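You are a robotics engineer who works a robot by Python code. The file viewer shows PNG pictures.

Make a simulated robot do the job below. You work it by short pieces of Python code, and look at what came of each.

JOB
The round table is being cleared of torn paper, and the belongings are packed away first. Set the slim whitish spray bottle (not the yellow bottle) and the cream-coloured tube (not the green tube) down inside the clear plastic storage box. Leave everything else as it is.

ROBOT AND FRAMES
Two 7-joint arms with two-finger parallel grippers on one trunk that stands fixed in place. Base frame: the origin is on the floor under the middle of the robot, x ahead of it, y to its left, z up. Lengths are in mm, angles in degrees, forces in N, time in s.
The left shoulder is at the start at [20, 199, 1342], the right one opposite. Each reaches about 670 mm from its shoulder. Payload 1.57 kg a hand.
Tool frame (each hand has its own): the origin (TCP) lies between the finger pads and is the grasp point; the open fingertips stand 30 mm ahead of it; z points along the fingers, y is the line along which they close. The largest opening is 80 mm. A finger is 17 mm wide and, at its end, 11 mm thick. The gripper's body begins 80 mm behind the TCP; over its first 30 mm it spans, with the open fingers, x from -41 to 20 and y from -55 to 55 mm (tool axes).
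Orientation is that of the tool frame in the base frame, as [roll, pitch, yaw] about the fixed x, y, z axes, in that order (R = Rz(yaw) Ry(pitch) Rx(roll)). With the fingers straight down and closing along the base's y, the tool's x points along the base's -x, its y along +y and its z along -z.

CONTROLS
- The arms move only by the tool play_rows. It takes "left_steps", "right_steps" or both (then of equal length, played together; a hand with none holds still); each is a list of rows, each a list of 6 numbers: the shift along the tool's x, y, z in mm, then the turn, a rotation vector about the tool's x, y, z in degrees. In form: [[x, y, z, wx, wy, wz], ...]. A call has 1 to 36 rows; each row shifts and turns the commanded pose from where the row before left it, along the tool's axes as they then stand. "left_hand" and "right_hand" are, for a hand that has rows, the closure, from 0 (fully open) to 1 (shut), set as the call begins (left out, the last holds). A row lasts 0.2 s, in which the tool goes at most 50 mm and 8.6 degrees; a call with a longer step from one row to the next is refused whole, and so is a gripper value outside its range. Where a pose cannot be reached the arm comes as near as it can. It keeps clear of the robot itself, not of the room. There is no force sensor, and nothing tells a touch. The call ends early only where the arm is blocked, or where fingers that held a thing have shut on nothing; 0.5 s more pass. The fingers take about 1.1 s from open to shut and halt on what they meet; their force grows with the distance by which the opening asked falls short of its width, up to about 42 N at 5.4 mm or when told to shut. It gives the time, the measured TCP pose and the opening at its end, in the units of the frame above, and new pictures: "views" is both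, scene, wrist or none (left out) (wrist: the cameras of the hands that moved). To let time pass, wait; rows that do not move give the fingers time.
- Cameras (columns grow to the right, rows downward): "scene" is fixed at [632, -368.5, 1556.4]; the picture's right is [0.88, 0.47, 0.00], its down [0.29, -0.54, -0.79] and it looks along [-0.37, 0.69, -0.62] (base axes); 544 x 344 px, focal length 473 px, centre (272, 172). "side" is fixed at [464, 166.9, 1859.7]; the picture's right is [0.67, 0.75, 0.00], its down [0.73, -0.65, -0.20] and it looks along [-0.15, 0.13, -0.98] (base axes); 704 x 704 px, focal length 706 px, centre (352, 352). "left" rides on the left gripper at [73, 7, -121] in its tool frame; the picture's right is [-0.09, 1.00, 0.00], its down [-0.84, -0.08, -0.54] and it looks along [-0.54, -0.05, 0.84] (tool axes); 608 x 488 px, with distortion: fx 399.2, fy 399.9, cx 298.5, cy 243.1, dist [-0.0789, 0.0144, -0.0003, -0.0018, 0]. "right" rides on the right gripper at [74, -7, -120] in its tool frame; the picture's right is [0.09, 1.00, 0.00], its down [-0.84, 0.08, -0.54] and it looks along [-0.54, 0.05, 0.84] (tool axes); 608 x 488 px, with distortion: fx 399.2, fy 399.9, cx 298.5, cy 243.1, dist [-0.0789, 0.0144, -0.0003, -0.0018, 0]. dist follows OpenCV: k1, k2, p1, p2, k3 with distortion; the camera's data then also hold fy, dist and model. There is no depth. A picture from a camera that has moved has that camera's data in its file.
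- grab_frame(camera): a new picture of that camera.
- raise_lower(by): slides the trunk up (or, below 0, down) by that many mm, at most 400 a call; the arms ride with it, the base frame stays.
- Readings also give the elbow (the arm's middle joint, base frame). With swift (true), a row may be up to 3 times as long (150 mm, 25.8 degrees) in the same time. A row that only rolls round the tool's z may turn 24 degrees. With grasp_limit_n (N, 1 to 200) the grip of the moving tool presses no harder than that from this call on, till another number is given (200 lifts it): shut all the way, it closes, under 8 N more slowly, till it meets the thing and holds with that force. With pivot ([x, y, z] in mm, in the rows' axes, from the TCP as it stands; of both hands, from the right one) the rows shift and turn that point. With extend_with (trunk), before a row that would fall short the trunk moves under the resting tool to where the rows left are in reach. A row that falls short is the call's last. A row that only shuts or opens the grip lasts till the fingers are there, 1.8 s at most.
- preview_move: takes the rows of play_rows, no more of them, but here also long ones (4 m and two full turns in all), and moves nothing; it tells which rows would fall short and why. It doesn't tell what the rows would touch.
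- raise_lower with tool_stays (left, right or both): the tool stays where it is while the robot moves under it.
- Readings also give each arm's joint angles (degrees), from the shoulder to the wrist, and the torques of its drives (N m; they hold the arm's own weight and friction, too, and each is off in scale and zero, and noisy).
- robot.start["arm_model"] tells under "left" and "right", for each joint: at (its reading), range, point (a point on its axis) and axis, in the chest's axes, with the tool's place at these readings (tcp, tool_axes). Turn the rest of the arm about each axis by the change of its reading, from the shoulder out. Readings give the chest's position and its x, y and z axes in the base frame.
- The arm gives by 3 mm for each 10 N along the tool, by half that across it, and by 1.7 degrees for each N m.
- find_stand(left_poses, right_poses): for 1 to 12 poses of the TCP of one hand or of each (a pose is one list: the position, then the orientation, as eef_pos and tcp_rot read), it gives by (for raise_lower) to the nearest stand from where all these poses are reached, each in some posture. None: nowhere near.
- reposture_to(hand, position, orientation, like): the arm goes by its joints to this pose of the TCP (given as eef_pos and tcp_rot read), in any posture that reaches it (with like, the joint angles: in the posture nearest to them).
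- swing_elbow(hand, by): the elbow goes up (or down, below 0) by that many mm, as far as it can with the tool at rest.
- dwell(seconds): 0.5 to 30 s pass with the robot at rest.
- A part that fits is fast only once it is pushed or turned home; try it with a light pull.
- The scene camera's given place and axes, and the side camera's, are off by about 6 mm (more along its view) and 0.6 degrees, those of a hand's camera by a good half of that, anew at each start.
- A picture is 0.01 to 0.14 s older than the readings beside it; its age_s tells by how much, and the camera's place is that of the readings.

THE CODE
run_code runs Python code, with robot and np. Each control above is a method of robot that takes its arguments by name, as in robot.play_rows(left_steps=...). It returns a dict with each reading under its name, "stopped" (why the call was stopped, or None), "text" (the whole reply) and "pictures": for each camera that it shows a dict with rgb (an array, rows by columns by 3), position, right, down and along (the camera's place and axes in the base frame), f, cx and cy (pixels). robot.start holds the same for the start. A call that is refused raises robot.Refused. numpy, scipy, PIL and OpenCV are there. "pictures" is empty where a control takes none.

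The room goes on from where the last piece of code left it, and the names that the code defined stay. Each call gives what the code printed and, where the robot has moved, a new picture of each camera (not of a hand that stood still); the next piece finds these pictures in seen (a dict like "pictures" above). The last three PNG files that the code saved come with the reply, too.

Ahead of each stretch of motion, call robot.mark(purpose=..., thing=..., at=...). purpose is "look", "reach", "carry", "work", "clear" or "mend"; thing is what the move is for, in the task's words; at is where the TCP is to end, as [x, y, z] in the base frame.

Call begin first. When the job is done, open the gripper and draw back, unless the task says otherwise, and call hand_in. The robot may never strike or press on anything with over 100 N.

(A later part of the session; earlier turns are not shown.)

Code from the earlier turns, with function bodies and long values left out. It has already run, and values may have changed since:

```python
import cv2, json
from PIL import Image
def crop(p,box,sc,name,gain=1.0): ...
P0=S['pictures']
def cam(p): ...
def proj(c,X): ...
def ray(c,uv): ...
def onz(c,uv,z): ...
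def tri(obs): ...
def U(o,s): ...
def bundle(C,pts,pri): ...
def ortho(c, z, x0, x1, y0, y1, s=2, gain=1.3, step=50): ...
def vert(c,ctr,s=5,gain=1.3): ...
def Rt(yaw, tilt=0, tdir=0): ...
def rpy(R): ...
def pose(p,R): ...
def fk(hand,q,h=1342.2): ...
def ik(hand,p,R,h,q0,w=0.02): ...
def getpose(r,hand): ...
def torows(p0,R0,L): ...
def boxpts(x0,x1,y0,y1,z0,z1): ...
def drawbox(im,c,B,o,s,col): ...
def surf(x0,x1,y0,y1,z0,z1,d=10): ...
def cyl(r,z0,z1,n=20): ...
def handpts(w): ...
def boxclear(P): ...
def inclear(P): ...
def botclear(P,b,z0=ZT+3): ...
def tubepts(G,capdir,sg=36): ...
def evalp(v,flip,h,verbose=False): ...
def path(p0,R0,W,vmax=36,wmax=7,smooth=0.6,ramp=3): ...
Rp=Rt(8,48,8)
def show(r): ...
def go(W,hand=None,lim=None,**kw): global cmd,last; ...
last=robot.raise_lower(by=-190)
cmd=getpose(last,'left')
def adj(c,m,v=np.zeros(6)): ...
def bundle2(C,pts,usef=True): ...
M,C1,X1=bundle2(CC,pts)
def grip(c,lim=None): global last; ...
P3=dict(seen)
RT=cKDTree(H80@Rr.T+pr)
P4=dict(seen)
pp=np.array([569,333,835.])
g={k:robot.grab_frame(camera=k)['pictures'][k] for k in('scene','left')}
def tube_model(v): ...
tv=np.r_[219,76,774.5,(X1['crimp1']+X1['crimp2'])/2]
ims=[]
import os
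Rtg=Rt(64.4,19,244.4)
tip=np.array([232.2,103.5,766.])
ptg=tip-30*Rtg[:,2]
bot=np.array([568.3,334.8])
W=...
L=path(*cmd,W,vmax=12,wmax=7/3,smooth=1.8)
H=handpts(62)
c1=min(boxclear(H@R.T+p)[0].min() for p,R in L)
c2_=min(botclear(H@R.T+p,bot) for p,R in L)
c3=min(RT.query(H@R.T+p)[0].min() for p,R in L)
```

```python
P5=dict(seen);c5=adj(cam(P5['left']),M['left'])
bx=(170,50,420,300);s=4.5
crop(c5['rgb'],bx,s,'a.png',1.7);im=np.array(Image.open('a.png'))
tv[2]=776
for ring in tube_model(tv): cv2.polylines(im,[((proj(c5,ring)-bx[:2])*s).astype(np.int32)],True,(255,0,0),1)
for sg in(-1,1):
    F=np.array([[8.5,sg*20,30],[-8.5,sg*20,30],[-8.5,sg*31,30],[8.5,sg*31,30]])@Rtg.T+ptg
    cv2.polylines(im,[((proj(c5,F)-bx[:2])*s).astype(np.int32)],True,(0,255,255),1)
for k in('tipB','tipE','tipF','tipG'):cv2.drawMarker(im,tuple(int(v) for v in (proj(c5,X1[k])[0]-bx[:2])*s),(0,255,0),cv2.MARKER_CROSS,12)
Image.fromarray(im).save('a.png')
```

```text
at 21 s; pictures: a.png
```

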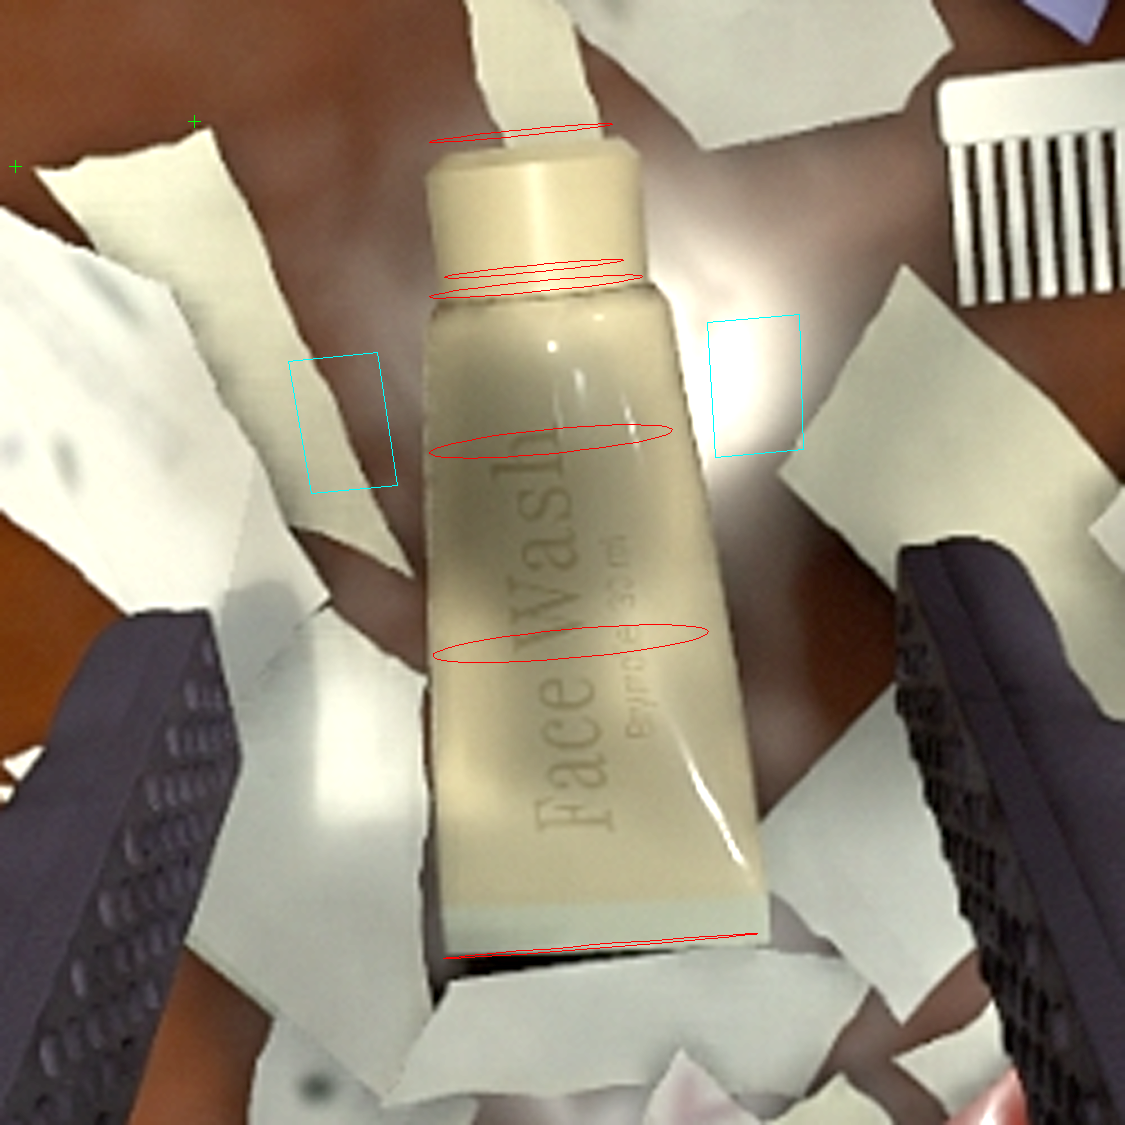

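```python
ptg=ptg+1.5*Rtg[:,1]+[0,0,0.3]
robot.mark(purpose='reach',thing='cream-coloured tube',at=ptg.tolist())
go([(ptg,Rtg)],hand=1-40/80,vmax=17,ramp=3)
crop(robot.grab_frame(camera='scene')['pictures']['scene'],(170,240,300,335),8,'a.png',1.6)
crop(robot.grab_frame(camera='right')['pictures']['right'],(320,0,560,150),5,'b.png',1.1)
```

```text
{'stopped': None, 'clock': 23.1, 'left_eef_pos': [233.9, 115.0, 795.3], 'left_tcp_rot': [179.9, -19.0, -115.7], 'left_width': 42.4, 'left_joint angles': [38.8, 47.5, -67.6, 114.9, 69.0, -76.8, 123.5], 'left_joint torques': [5.43, 1.18, 3.48, 2.27, 0.22, 0.13, 0.03], 'left_elbow': [140.1, 358.8, 1019.4], 'right_eef_pos': [294.7, 15.9, 1007.4], 'chest position': [-0.2, -0.4, 1152.7]}
6 rows; err [-1.2  2.   0.6] [ 0.   0.1 -0.1]
at 23 s; pictures: scene, left, side, a.png, b.png
```

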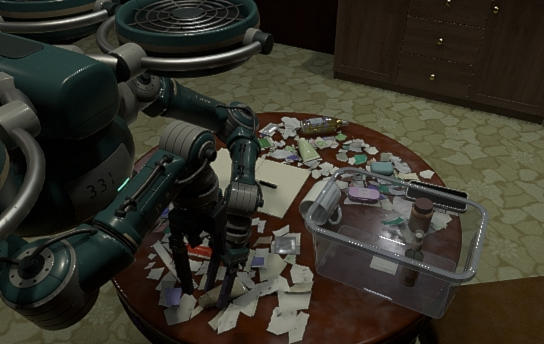

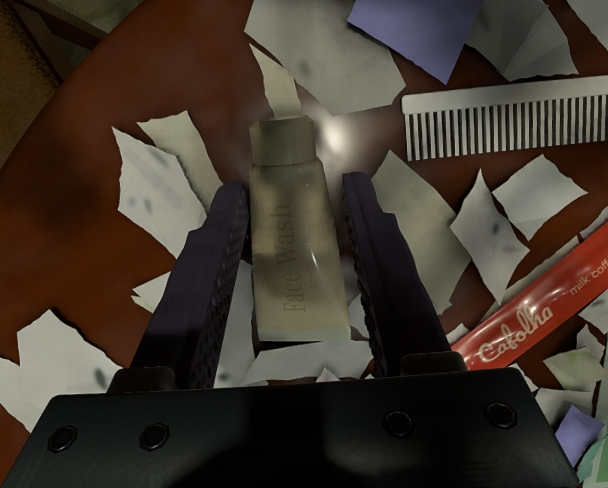

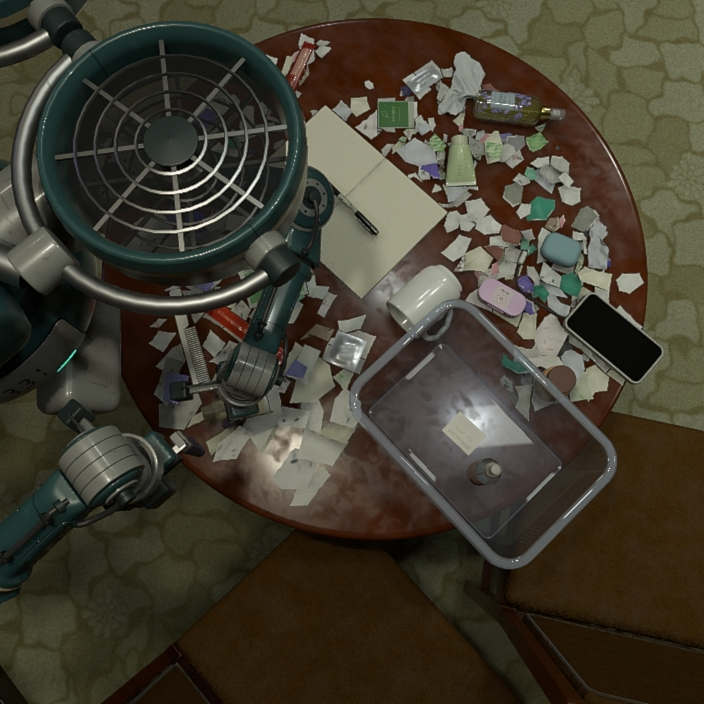

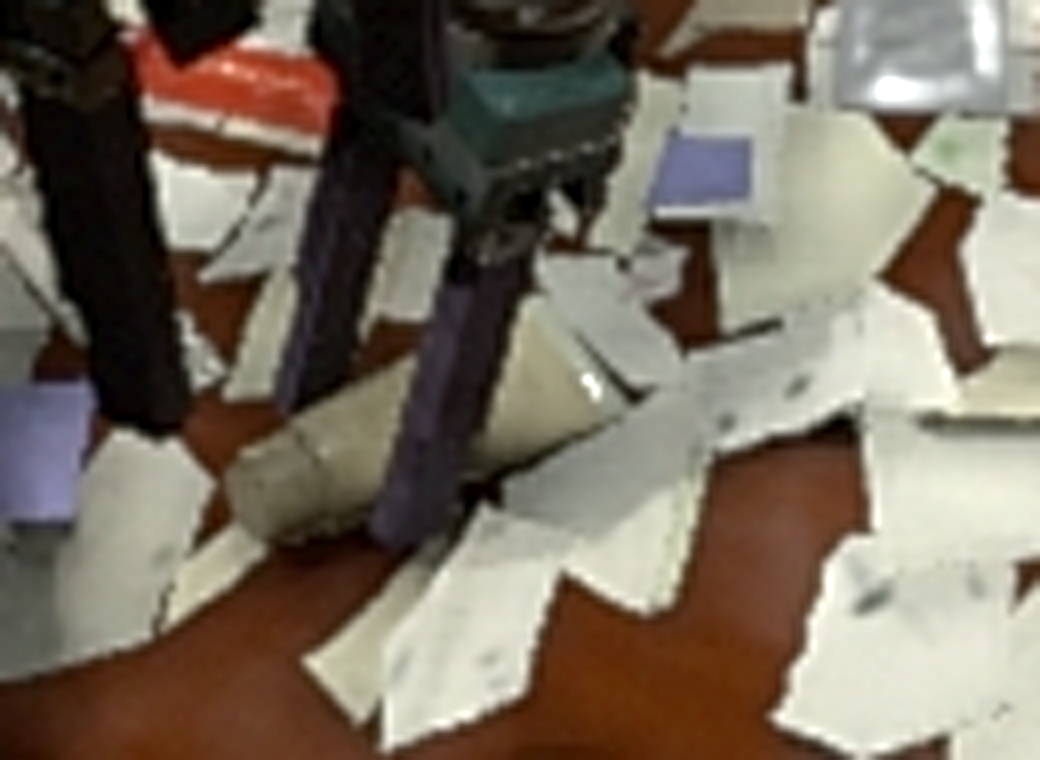

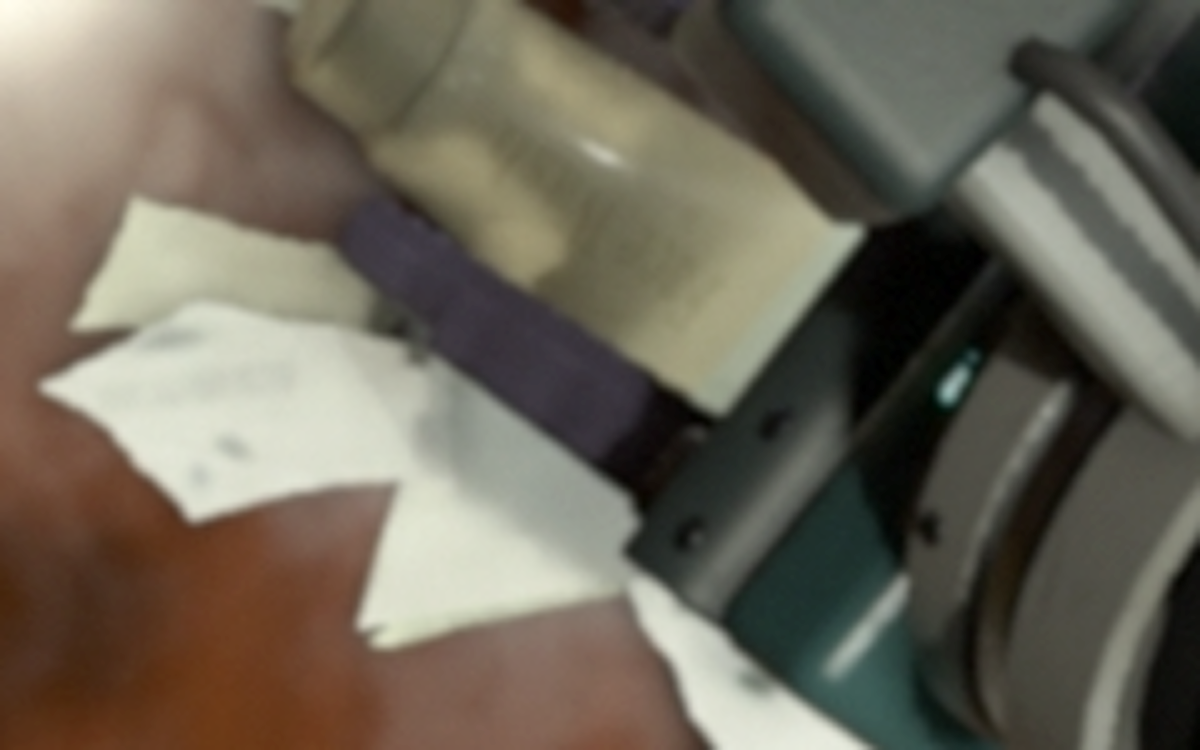

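```python
P6=dict(seen)
grip(1,15)
g=robot.grab_frame(camera='left')['pictures']['left']
crop(np.hstack([P6['left']['rgb'][80:400,170:430],g['rgb'][80:400,170:430]]),(0,0,520,320),3,'a.png',2.2)
```

```text
{'stopped': None, 'clock': 24.4, 'left_eef_pos': [233.9, 114.9, 795.2], 'left_tcp_rot': [179.8, -19.1, -115.5], 'left_width': 33.0, 'left_joint angles': [38.8, 47.5, -67.5, 114.9, 69.0, -76.8, 123.5], 'left_joint torques': [5.47, 1.26, 3.48, 2.08, 0.29, 0.14, 0.01], 'left_elbow': [140.1, 358.8, 1019.4], 'right_eef_pos': [294.8, 15.8, 1007.4], 'chest position': [-0.2, -0.4, 1152.7]}
at 24 s; pictures: scene, left, side, a.png
```

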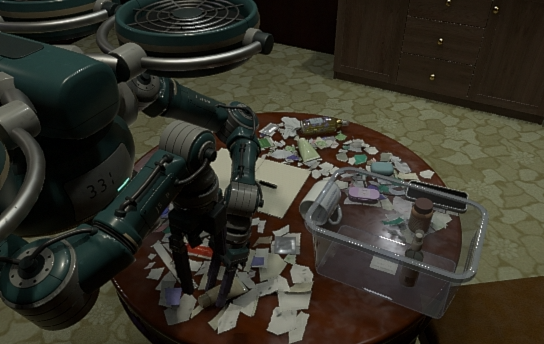

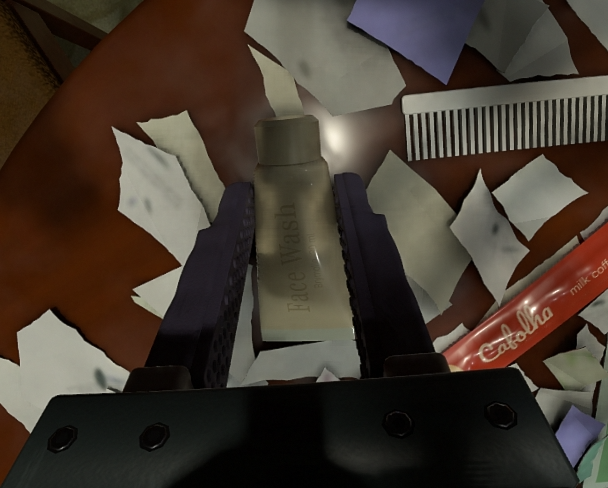

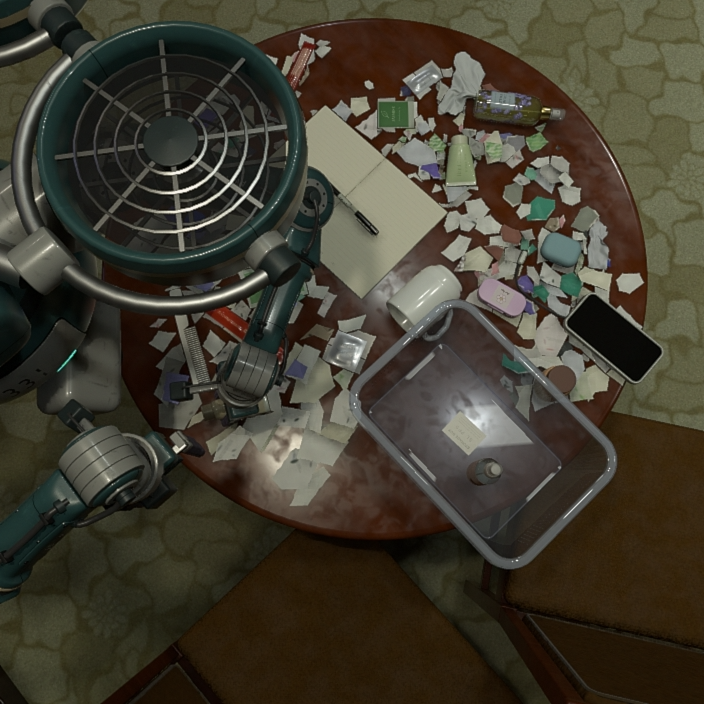

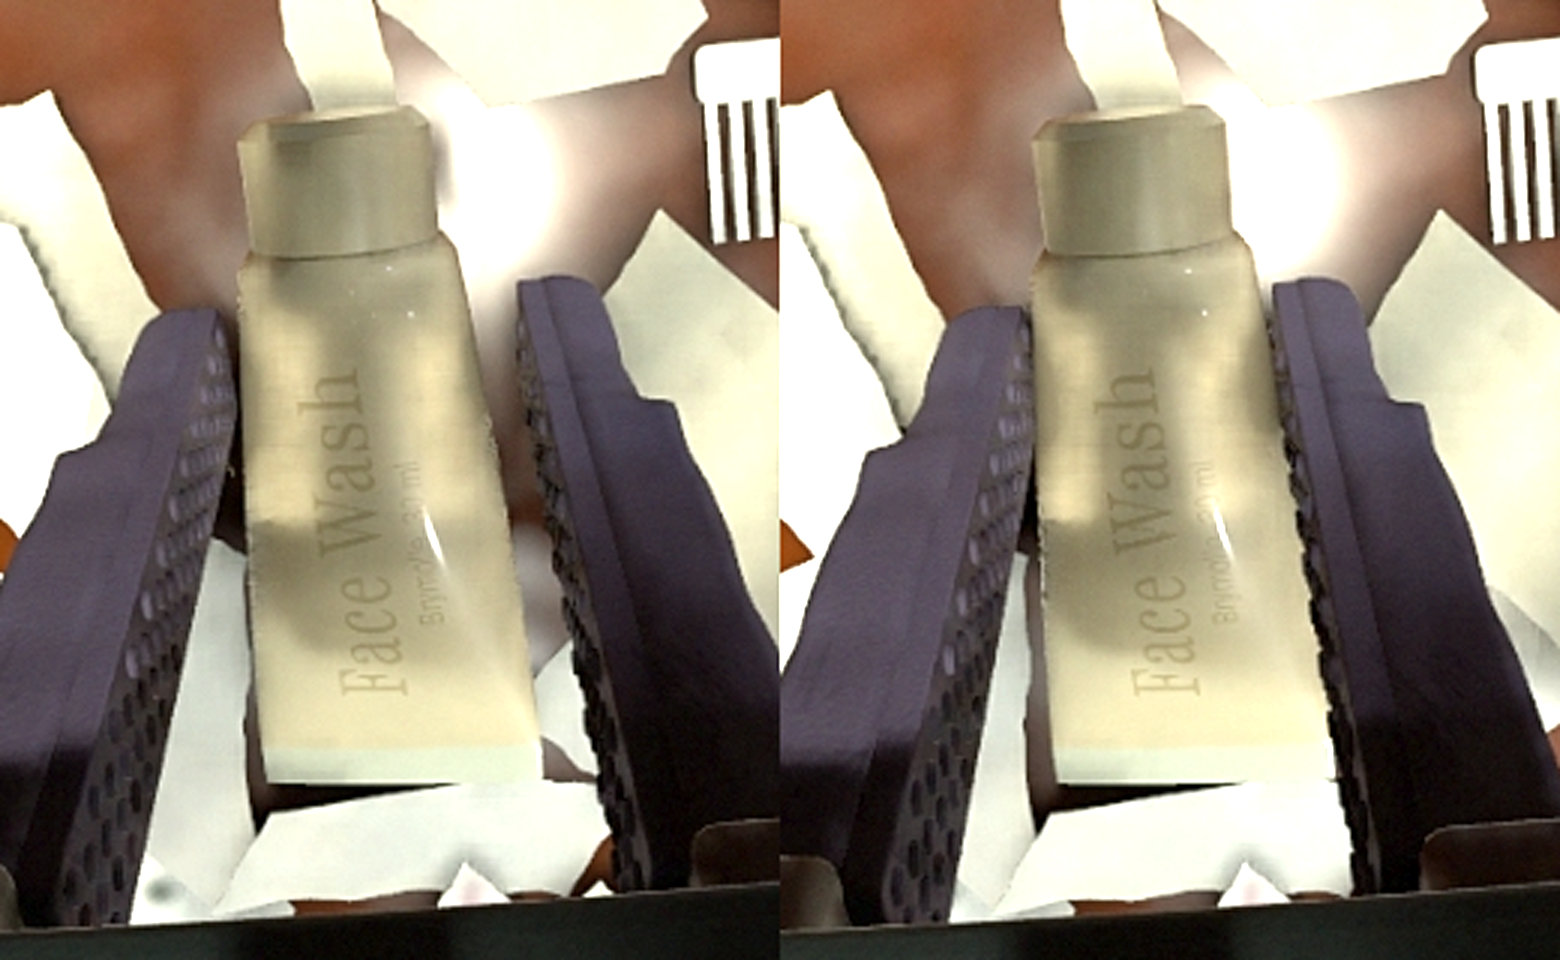

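```python
P7=dict(seen);ptm,Rtm=getpose(last,'left')
TP=(np.vstack(tube_model(tv))+[-2.5,2,0]-ptm)@Rtm
Rtp=Rt(153,19,-27);ptp=np.array([467,329,798.5])
W=[(ptg+[2,5,50],Rtg),((285,195,990),Rt(92,19,272)),((385,285,1012),Rt(128,19,308)),((458,329,965),Rt(150,19,330)),((467,329,900),Rtp),(ptp+[0,0,45],Rtp)]
L=path(*cmd,W+[(ptp,Rtp)],vmax=12,wmax=7/3,smooth=1.8);H=handpts(46)
c1=min(boxclear(H@R.T+p)[0].min() for p,R in L);c2_=min(boxclear(TP@R.T+p)[0].min() for p,R in L)
c3=min(RT.query(np.vstack([H,TP])@R.T+p)[0].min() for p,R in L);c4=min(botclear(np.vstack([H,TP])@R.T+p,bot) for p,R in L)
print(c1,c2_,c3,c4);assert min(c1,c2_,c3,c4)>18
robot.mark(purpose='carry',thing='cream-coloured tube into the clear plastic storage box',at=ptp.tolist())
go(W)
```

```text
22.784059457509905 23.30818004440944 37.723370190525806 43.29351252829484
{'stopped': None, 'clock': 28.8, 'left_eef_pos': [466.3, 331.7, 844.0], 'left_tcp_rot': [179.7, -18.9, -26.6], 'left_width': 33.0, 'left_joint angles': [57.5, 44.2, -52.5, 54.2, 72.1, -70.0, 154.8], 'left_joint torques': [8.55, 2.84, 3.56, 1.9, 0.08, 0.34, 0.05], 'left_elbow': [183.6, 349.2, 1063.2], 'right_eef_pos': [294.7, 15.7, 1007.5], 'chest position': [-0.0, 0.3, 1150.6]}
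20 rows; err [-0.7  2.7  0.5] [-0.2  0.2  0.3]
at 29 s; pictures: scene, left, side
```

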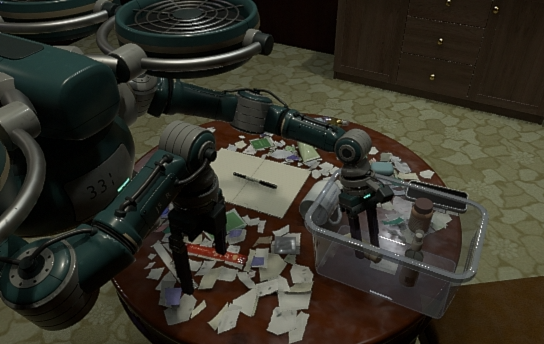

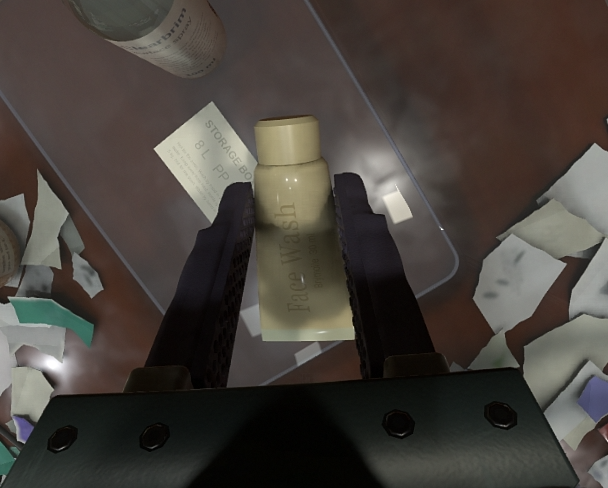

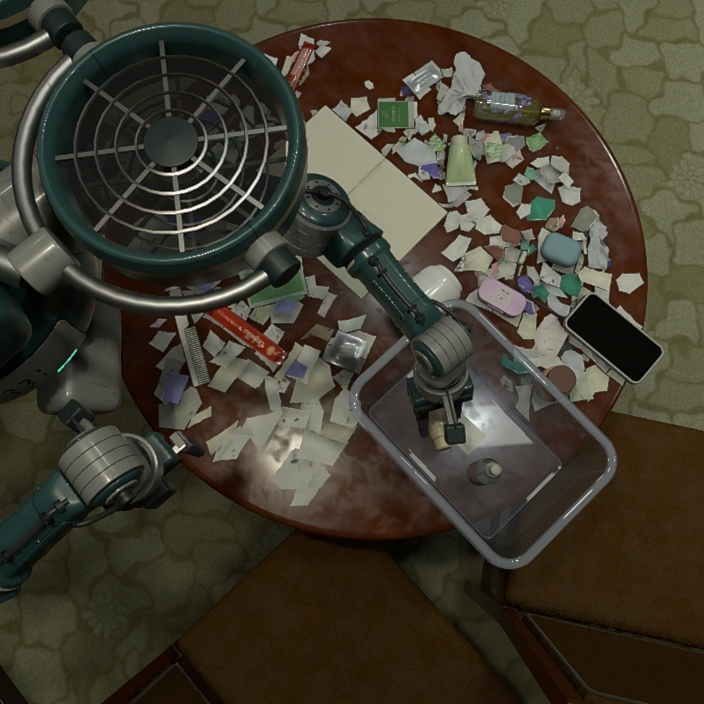

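```python
ptp=np.array([467,329,797.])
robot.mark(purpose='carry',thing='cream-coloured tube into the clear plastic storage box',at=ptp.tolist())
go([(ptp,Rtp)],vmax=14,ramp=3)
crop(robot.grab_frame(camera='scene')['pictures']['scene'],(290,150,510,330),5,'a.png',2.0)
```

```text
{'stopped': None, 'clock': 30.3, 'left_eef_pos': [467.4, 330.8, 799.5], 'left_tcp_rot': [179.6, -19.1, -26.6], 'left_width': 32.9, 'left_joint angles': [54.4, 38.9, -52.0, 44.1, 71.8, -63.4, 148.7], 'left_joint torques': [6.64, 2.06, 2.18, 0.81, -0.21, 0.32, 0.0], 'left_elbow': [190.3, 334.2, 1049.2], 'right_eef_pos': [294.8, 16.1, 1007.6], 'chest position': [0.2, 0.6, 1150.8]}
6 rows; err [0.4 1.8 2.5] [-0.4  0.1  0.3]
at 30 s; pictures: scene, left, side, a.png
```

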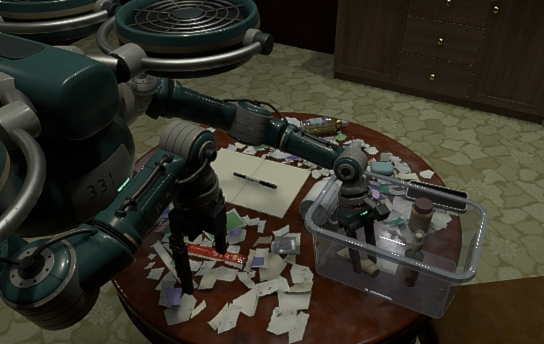

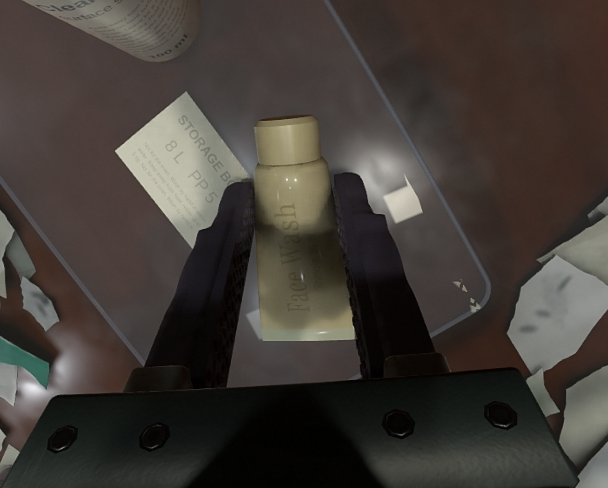

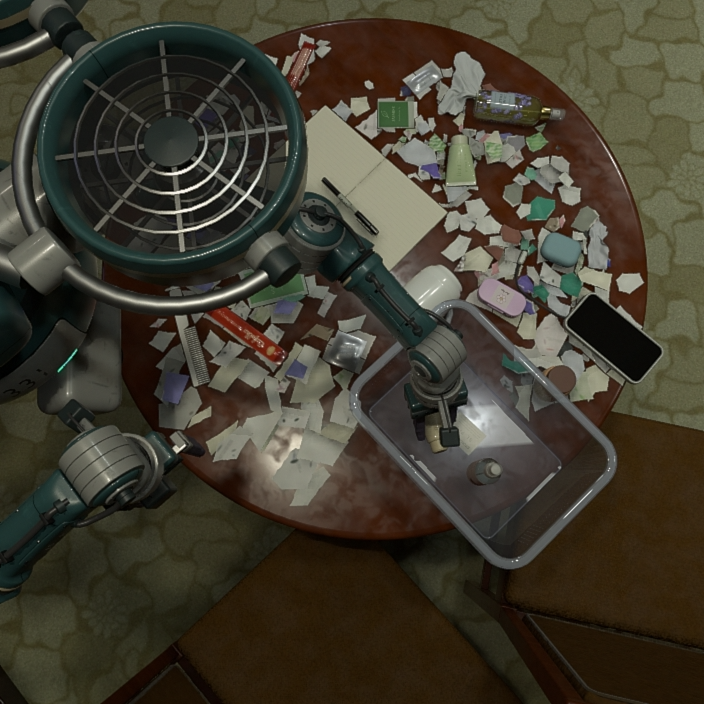

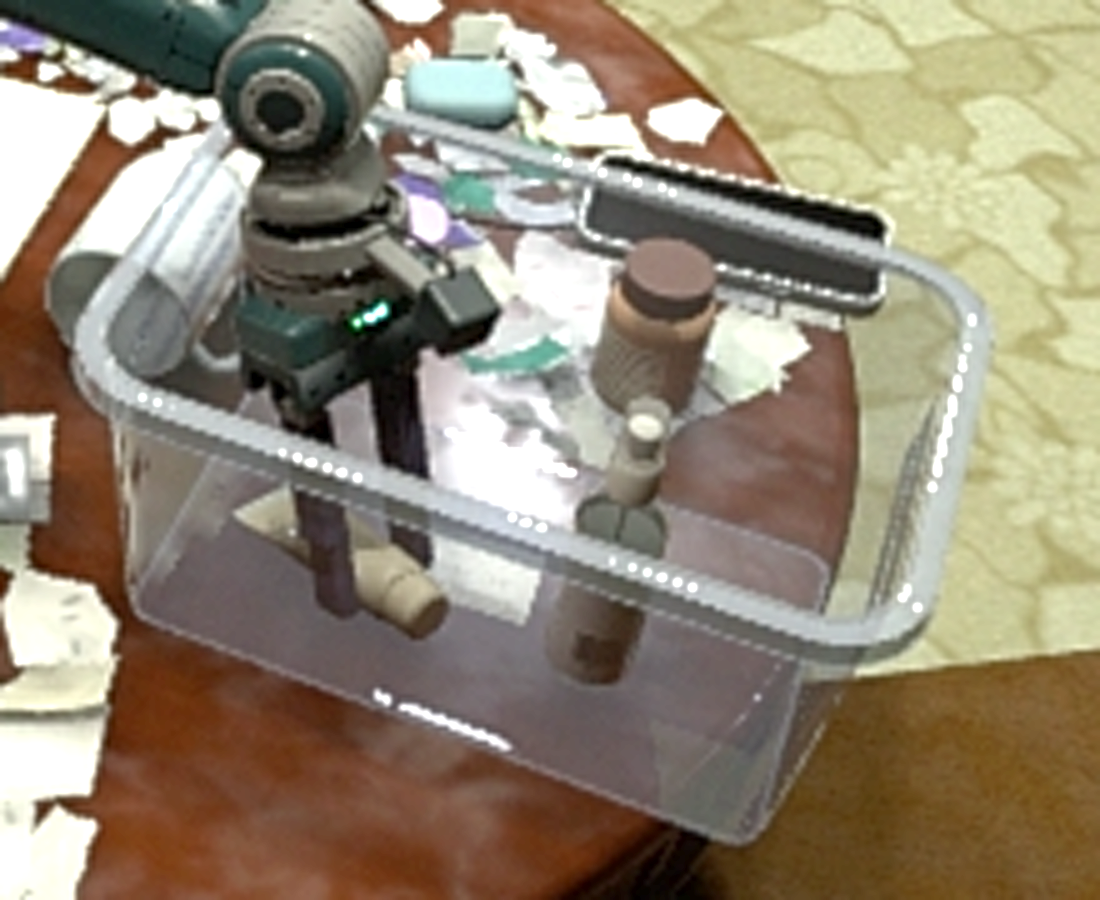

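```python
pend=np.array([390,325,1010.])
W=[((464,330,870),Rtp),((445,330,975),Rt(149,16,329)),(pend,Rt(140,10,320))]
L=path(*cmd,W,vmax=12,wmax=7/3,smooth=1.8);H=handpts(52)
c1=min(boxclear(H@R.T+p)[0].min() for p,R in L);c4=min(botclear(H@R.T+p,bot) for p,R in L);print(c1,c4);assert min(c1,c4)>18
robot.mark(purpose='clear',thing='cream-coloured tube',at=pend.tolist())
nw=(cmd[0]+[0,0,2],cmd[1])
last=robot.play_rows(left_steps=torows(*cmd,[nw,nw,nw]),left_hand=1-52/80);cmd=nw;show(last)
assert last['left_width']>47
go(W)
```

```text
20.49226953650672 50.58916548136094
{'stopped': None, 'clock': 31.0, 'left_eef_pos': [466.2, 330.1, 798.9], 'left_tcp_rot': [179.7, -19.1, -26.7], 'left_width': 51.7, 'left_joint angles': [54.2, 39.1, -52.0, 44.6, 71.7, -63.4, 148.9], 'left_joint torques': [8.32, 2.88, 2.83, 1.83, 0.12, 0.18, 0.05], 'left_elbow': [187.7, 335.7, 1047.6], 'right_eef_pos': [294.7, 15.8, 1007.4], 'chest position': [0.1, 0.4, 1150.6]}
{'stopped': None, 'clock': 33.2, 'left_eef_pos': [388.6, 326.1, 1010.9], 'left_tcp_rot': [-179.8, -10.0, -39.9], 'left_width': 51.7, 'left_joint angles': [73.6, 58.4, -49.2, 83.6, 80.8, -105.8, 160.6], 'left_joint torques': [7.95, 1.12, 4.13, 0.56, 0.13, 0.05, -0.02], 'left_elbow': [161.9, 393.8, 1131.9], 'right_eef_pos': [294.8, 15.7, 1007.4], 'chest position': [-0.7, -0.1, 1152.4]}
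9 rows; err [-1.4  1.1  0.9] [ 0.2 -0.1  0.1]
at 33 s; pictures: scene, left, side
```

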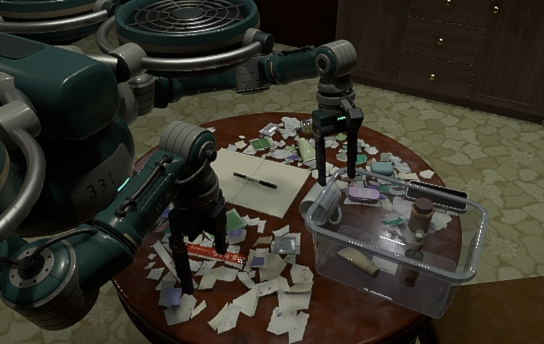

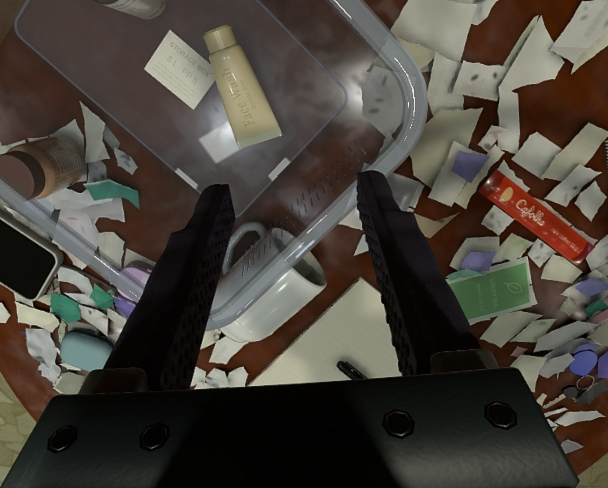

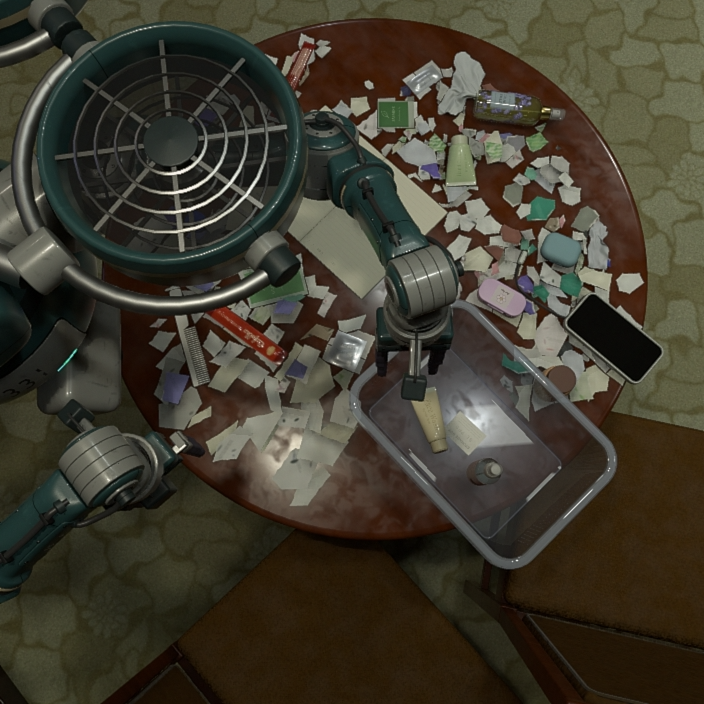

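```python
a=P0['side']['rgb'];b=seen['side']['rgb']
d=np.clip(cv2.absdiff(cv2.GaussianBlur(a,(3,3),0),cv2.GaussianBlur(b,(3,3),0)).astype(int)*3,0,255).astype(np.uint8)
Image.fromarray(np.hstack([x[:580,90:680] for x in(a,b,d)])).save('a.png')
crop(seen['scene'],(290,150,510,330),5,'b.png',1.8)
```

```text
at 33 s; pictures: a.png, b.png
```

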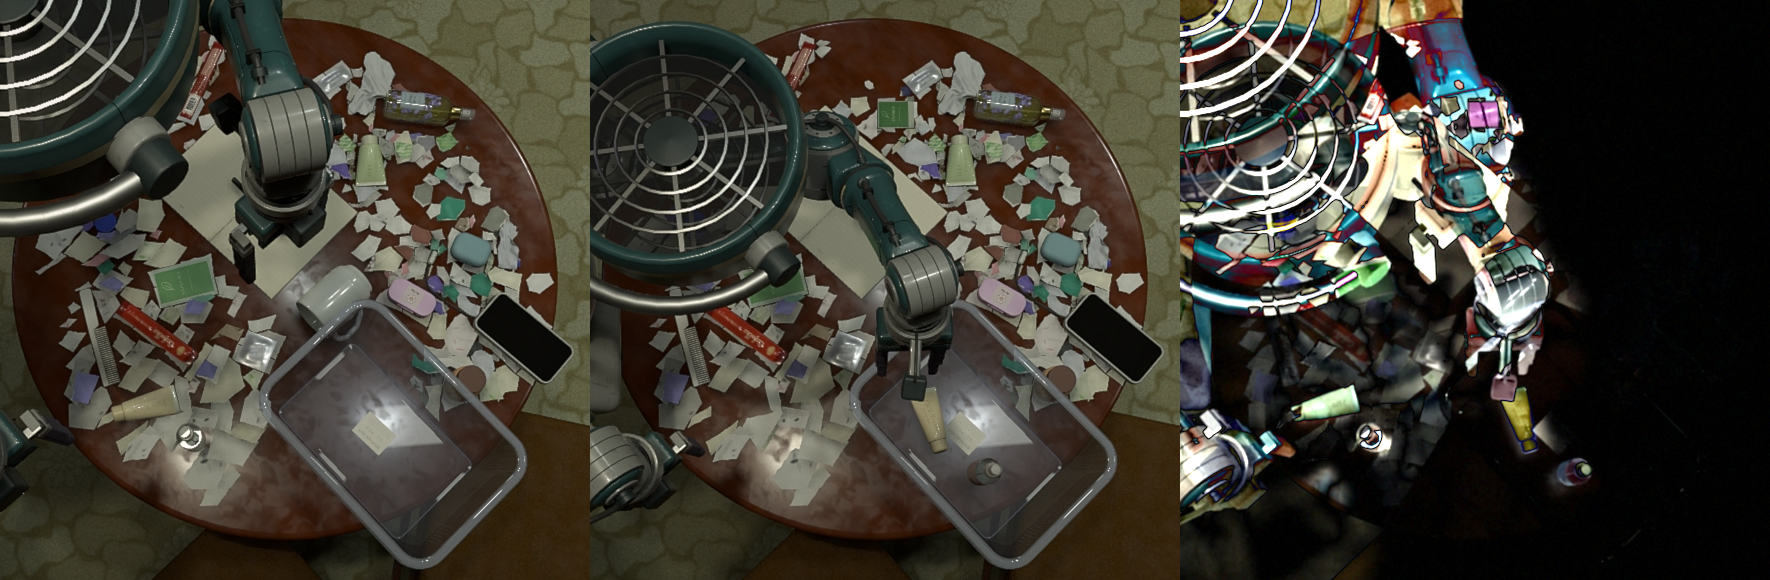

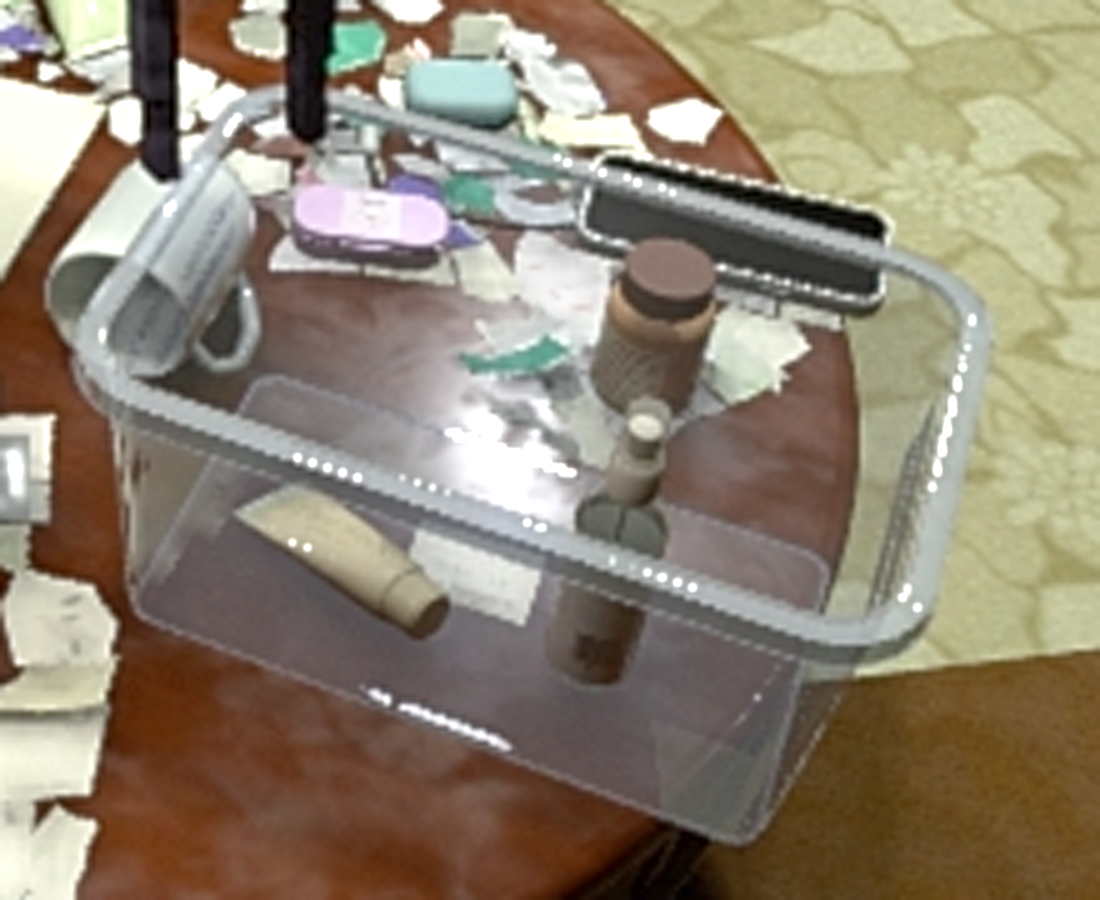

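Request:
hand_in()

```text
Handed in.
```

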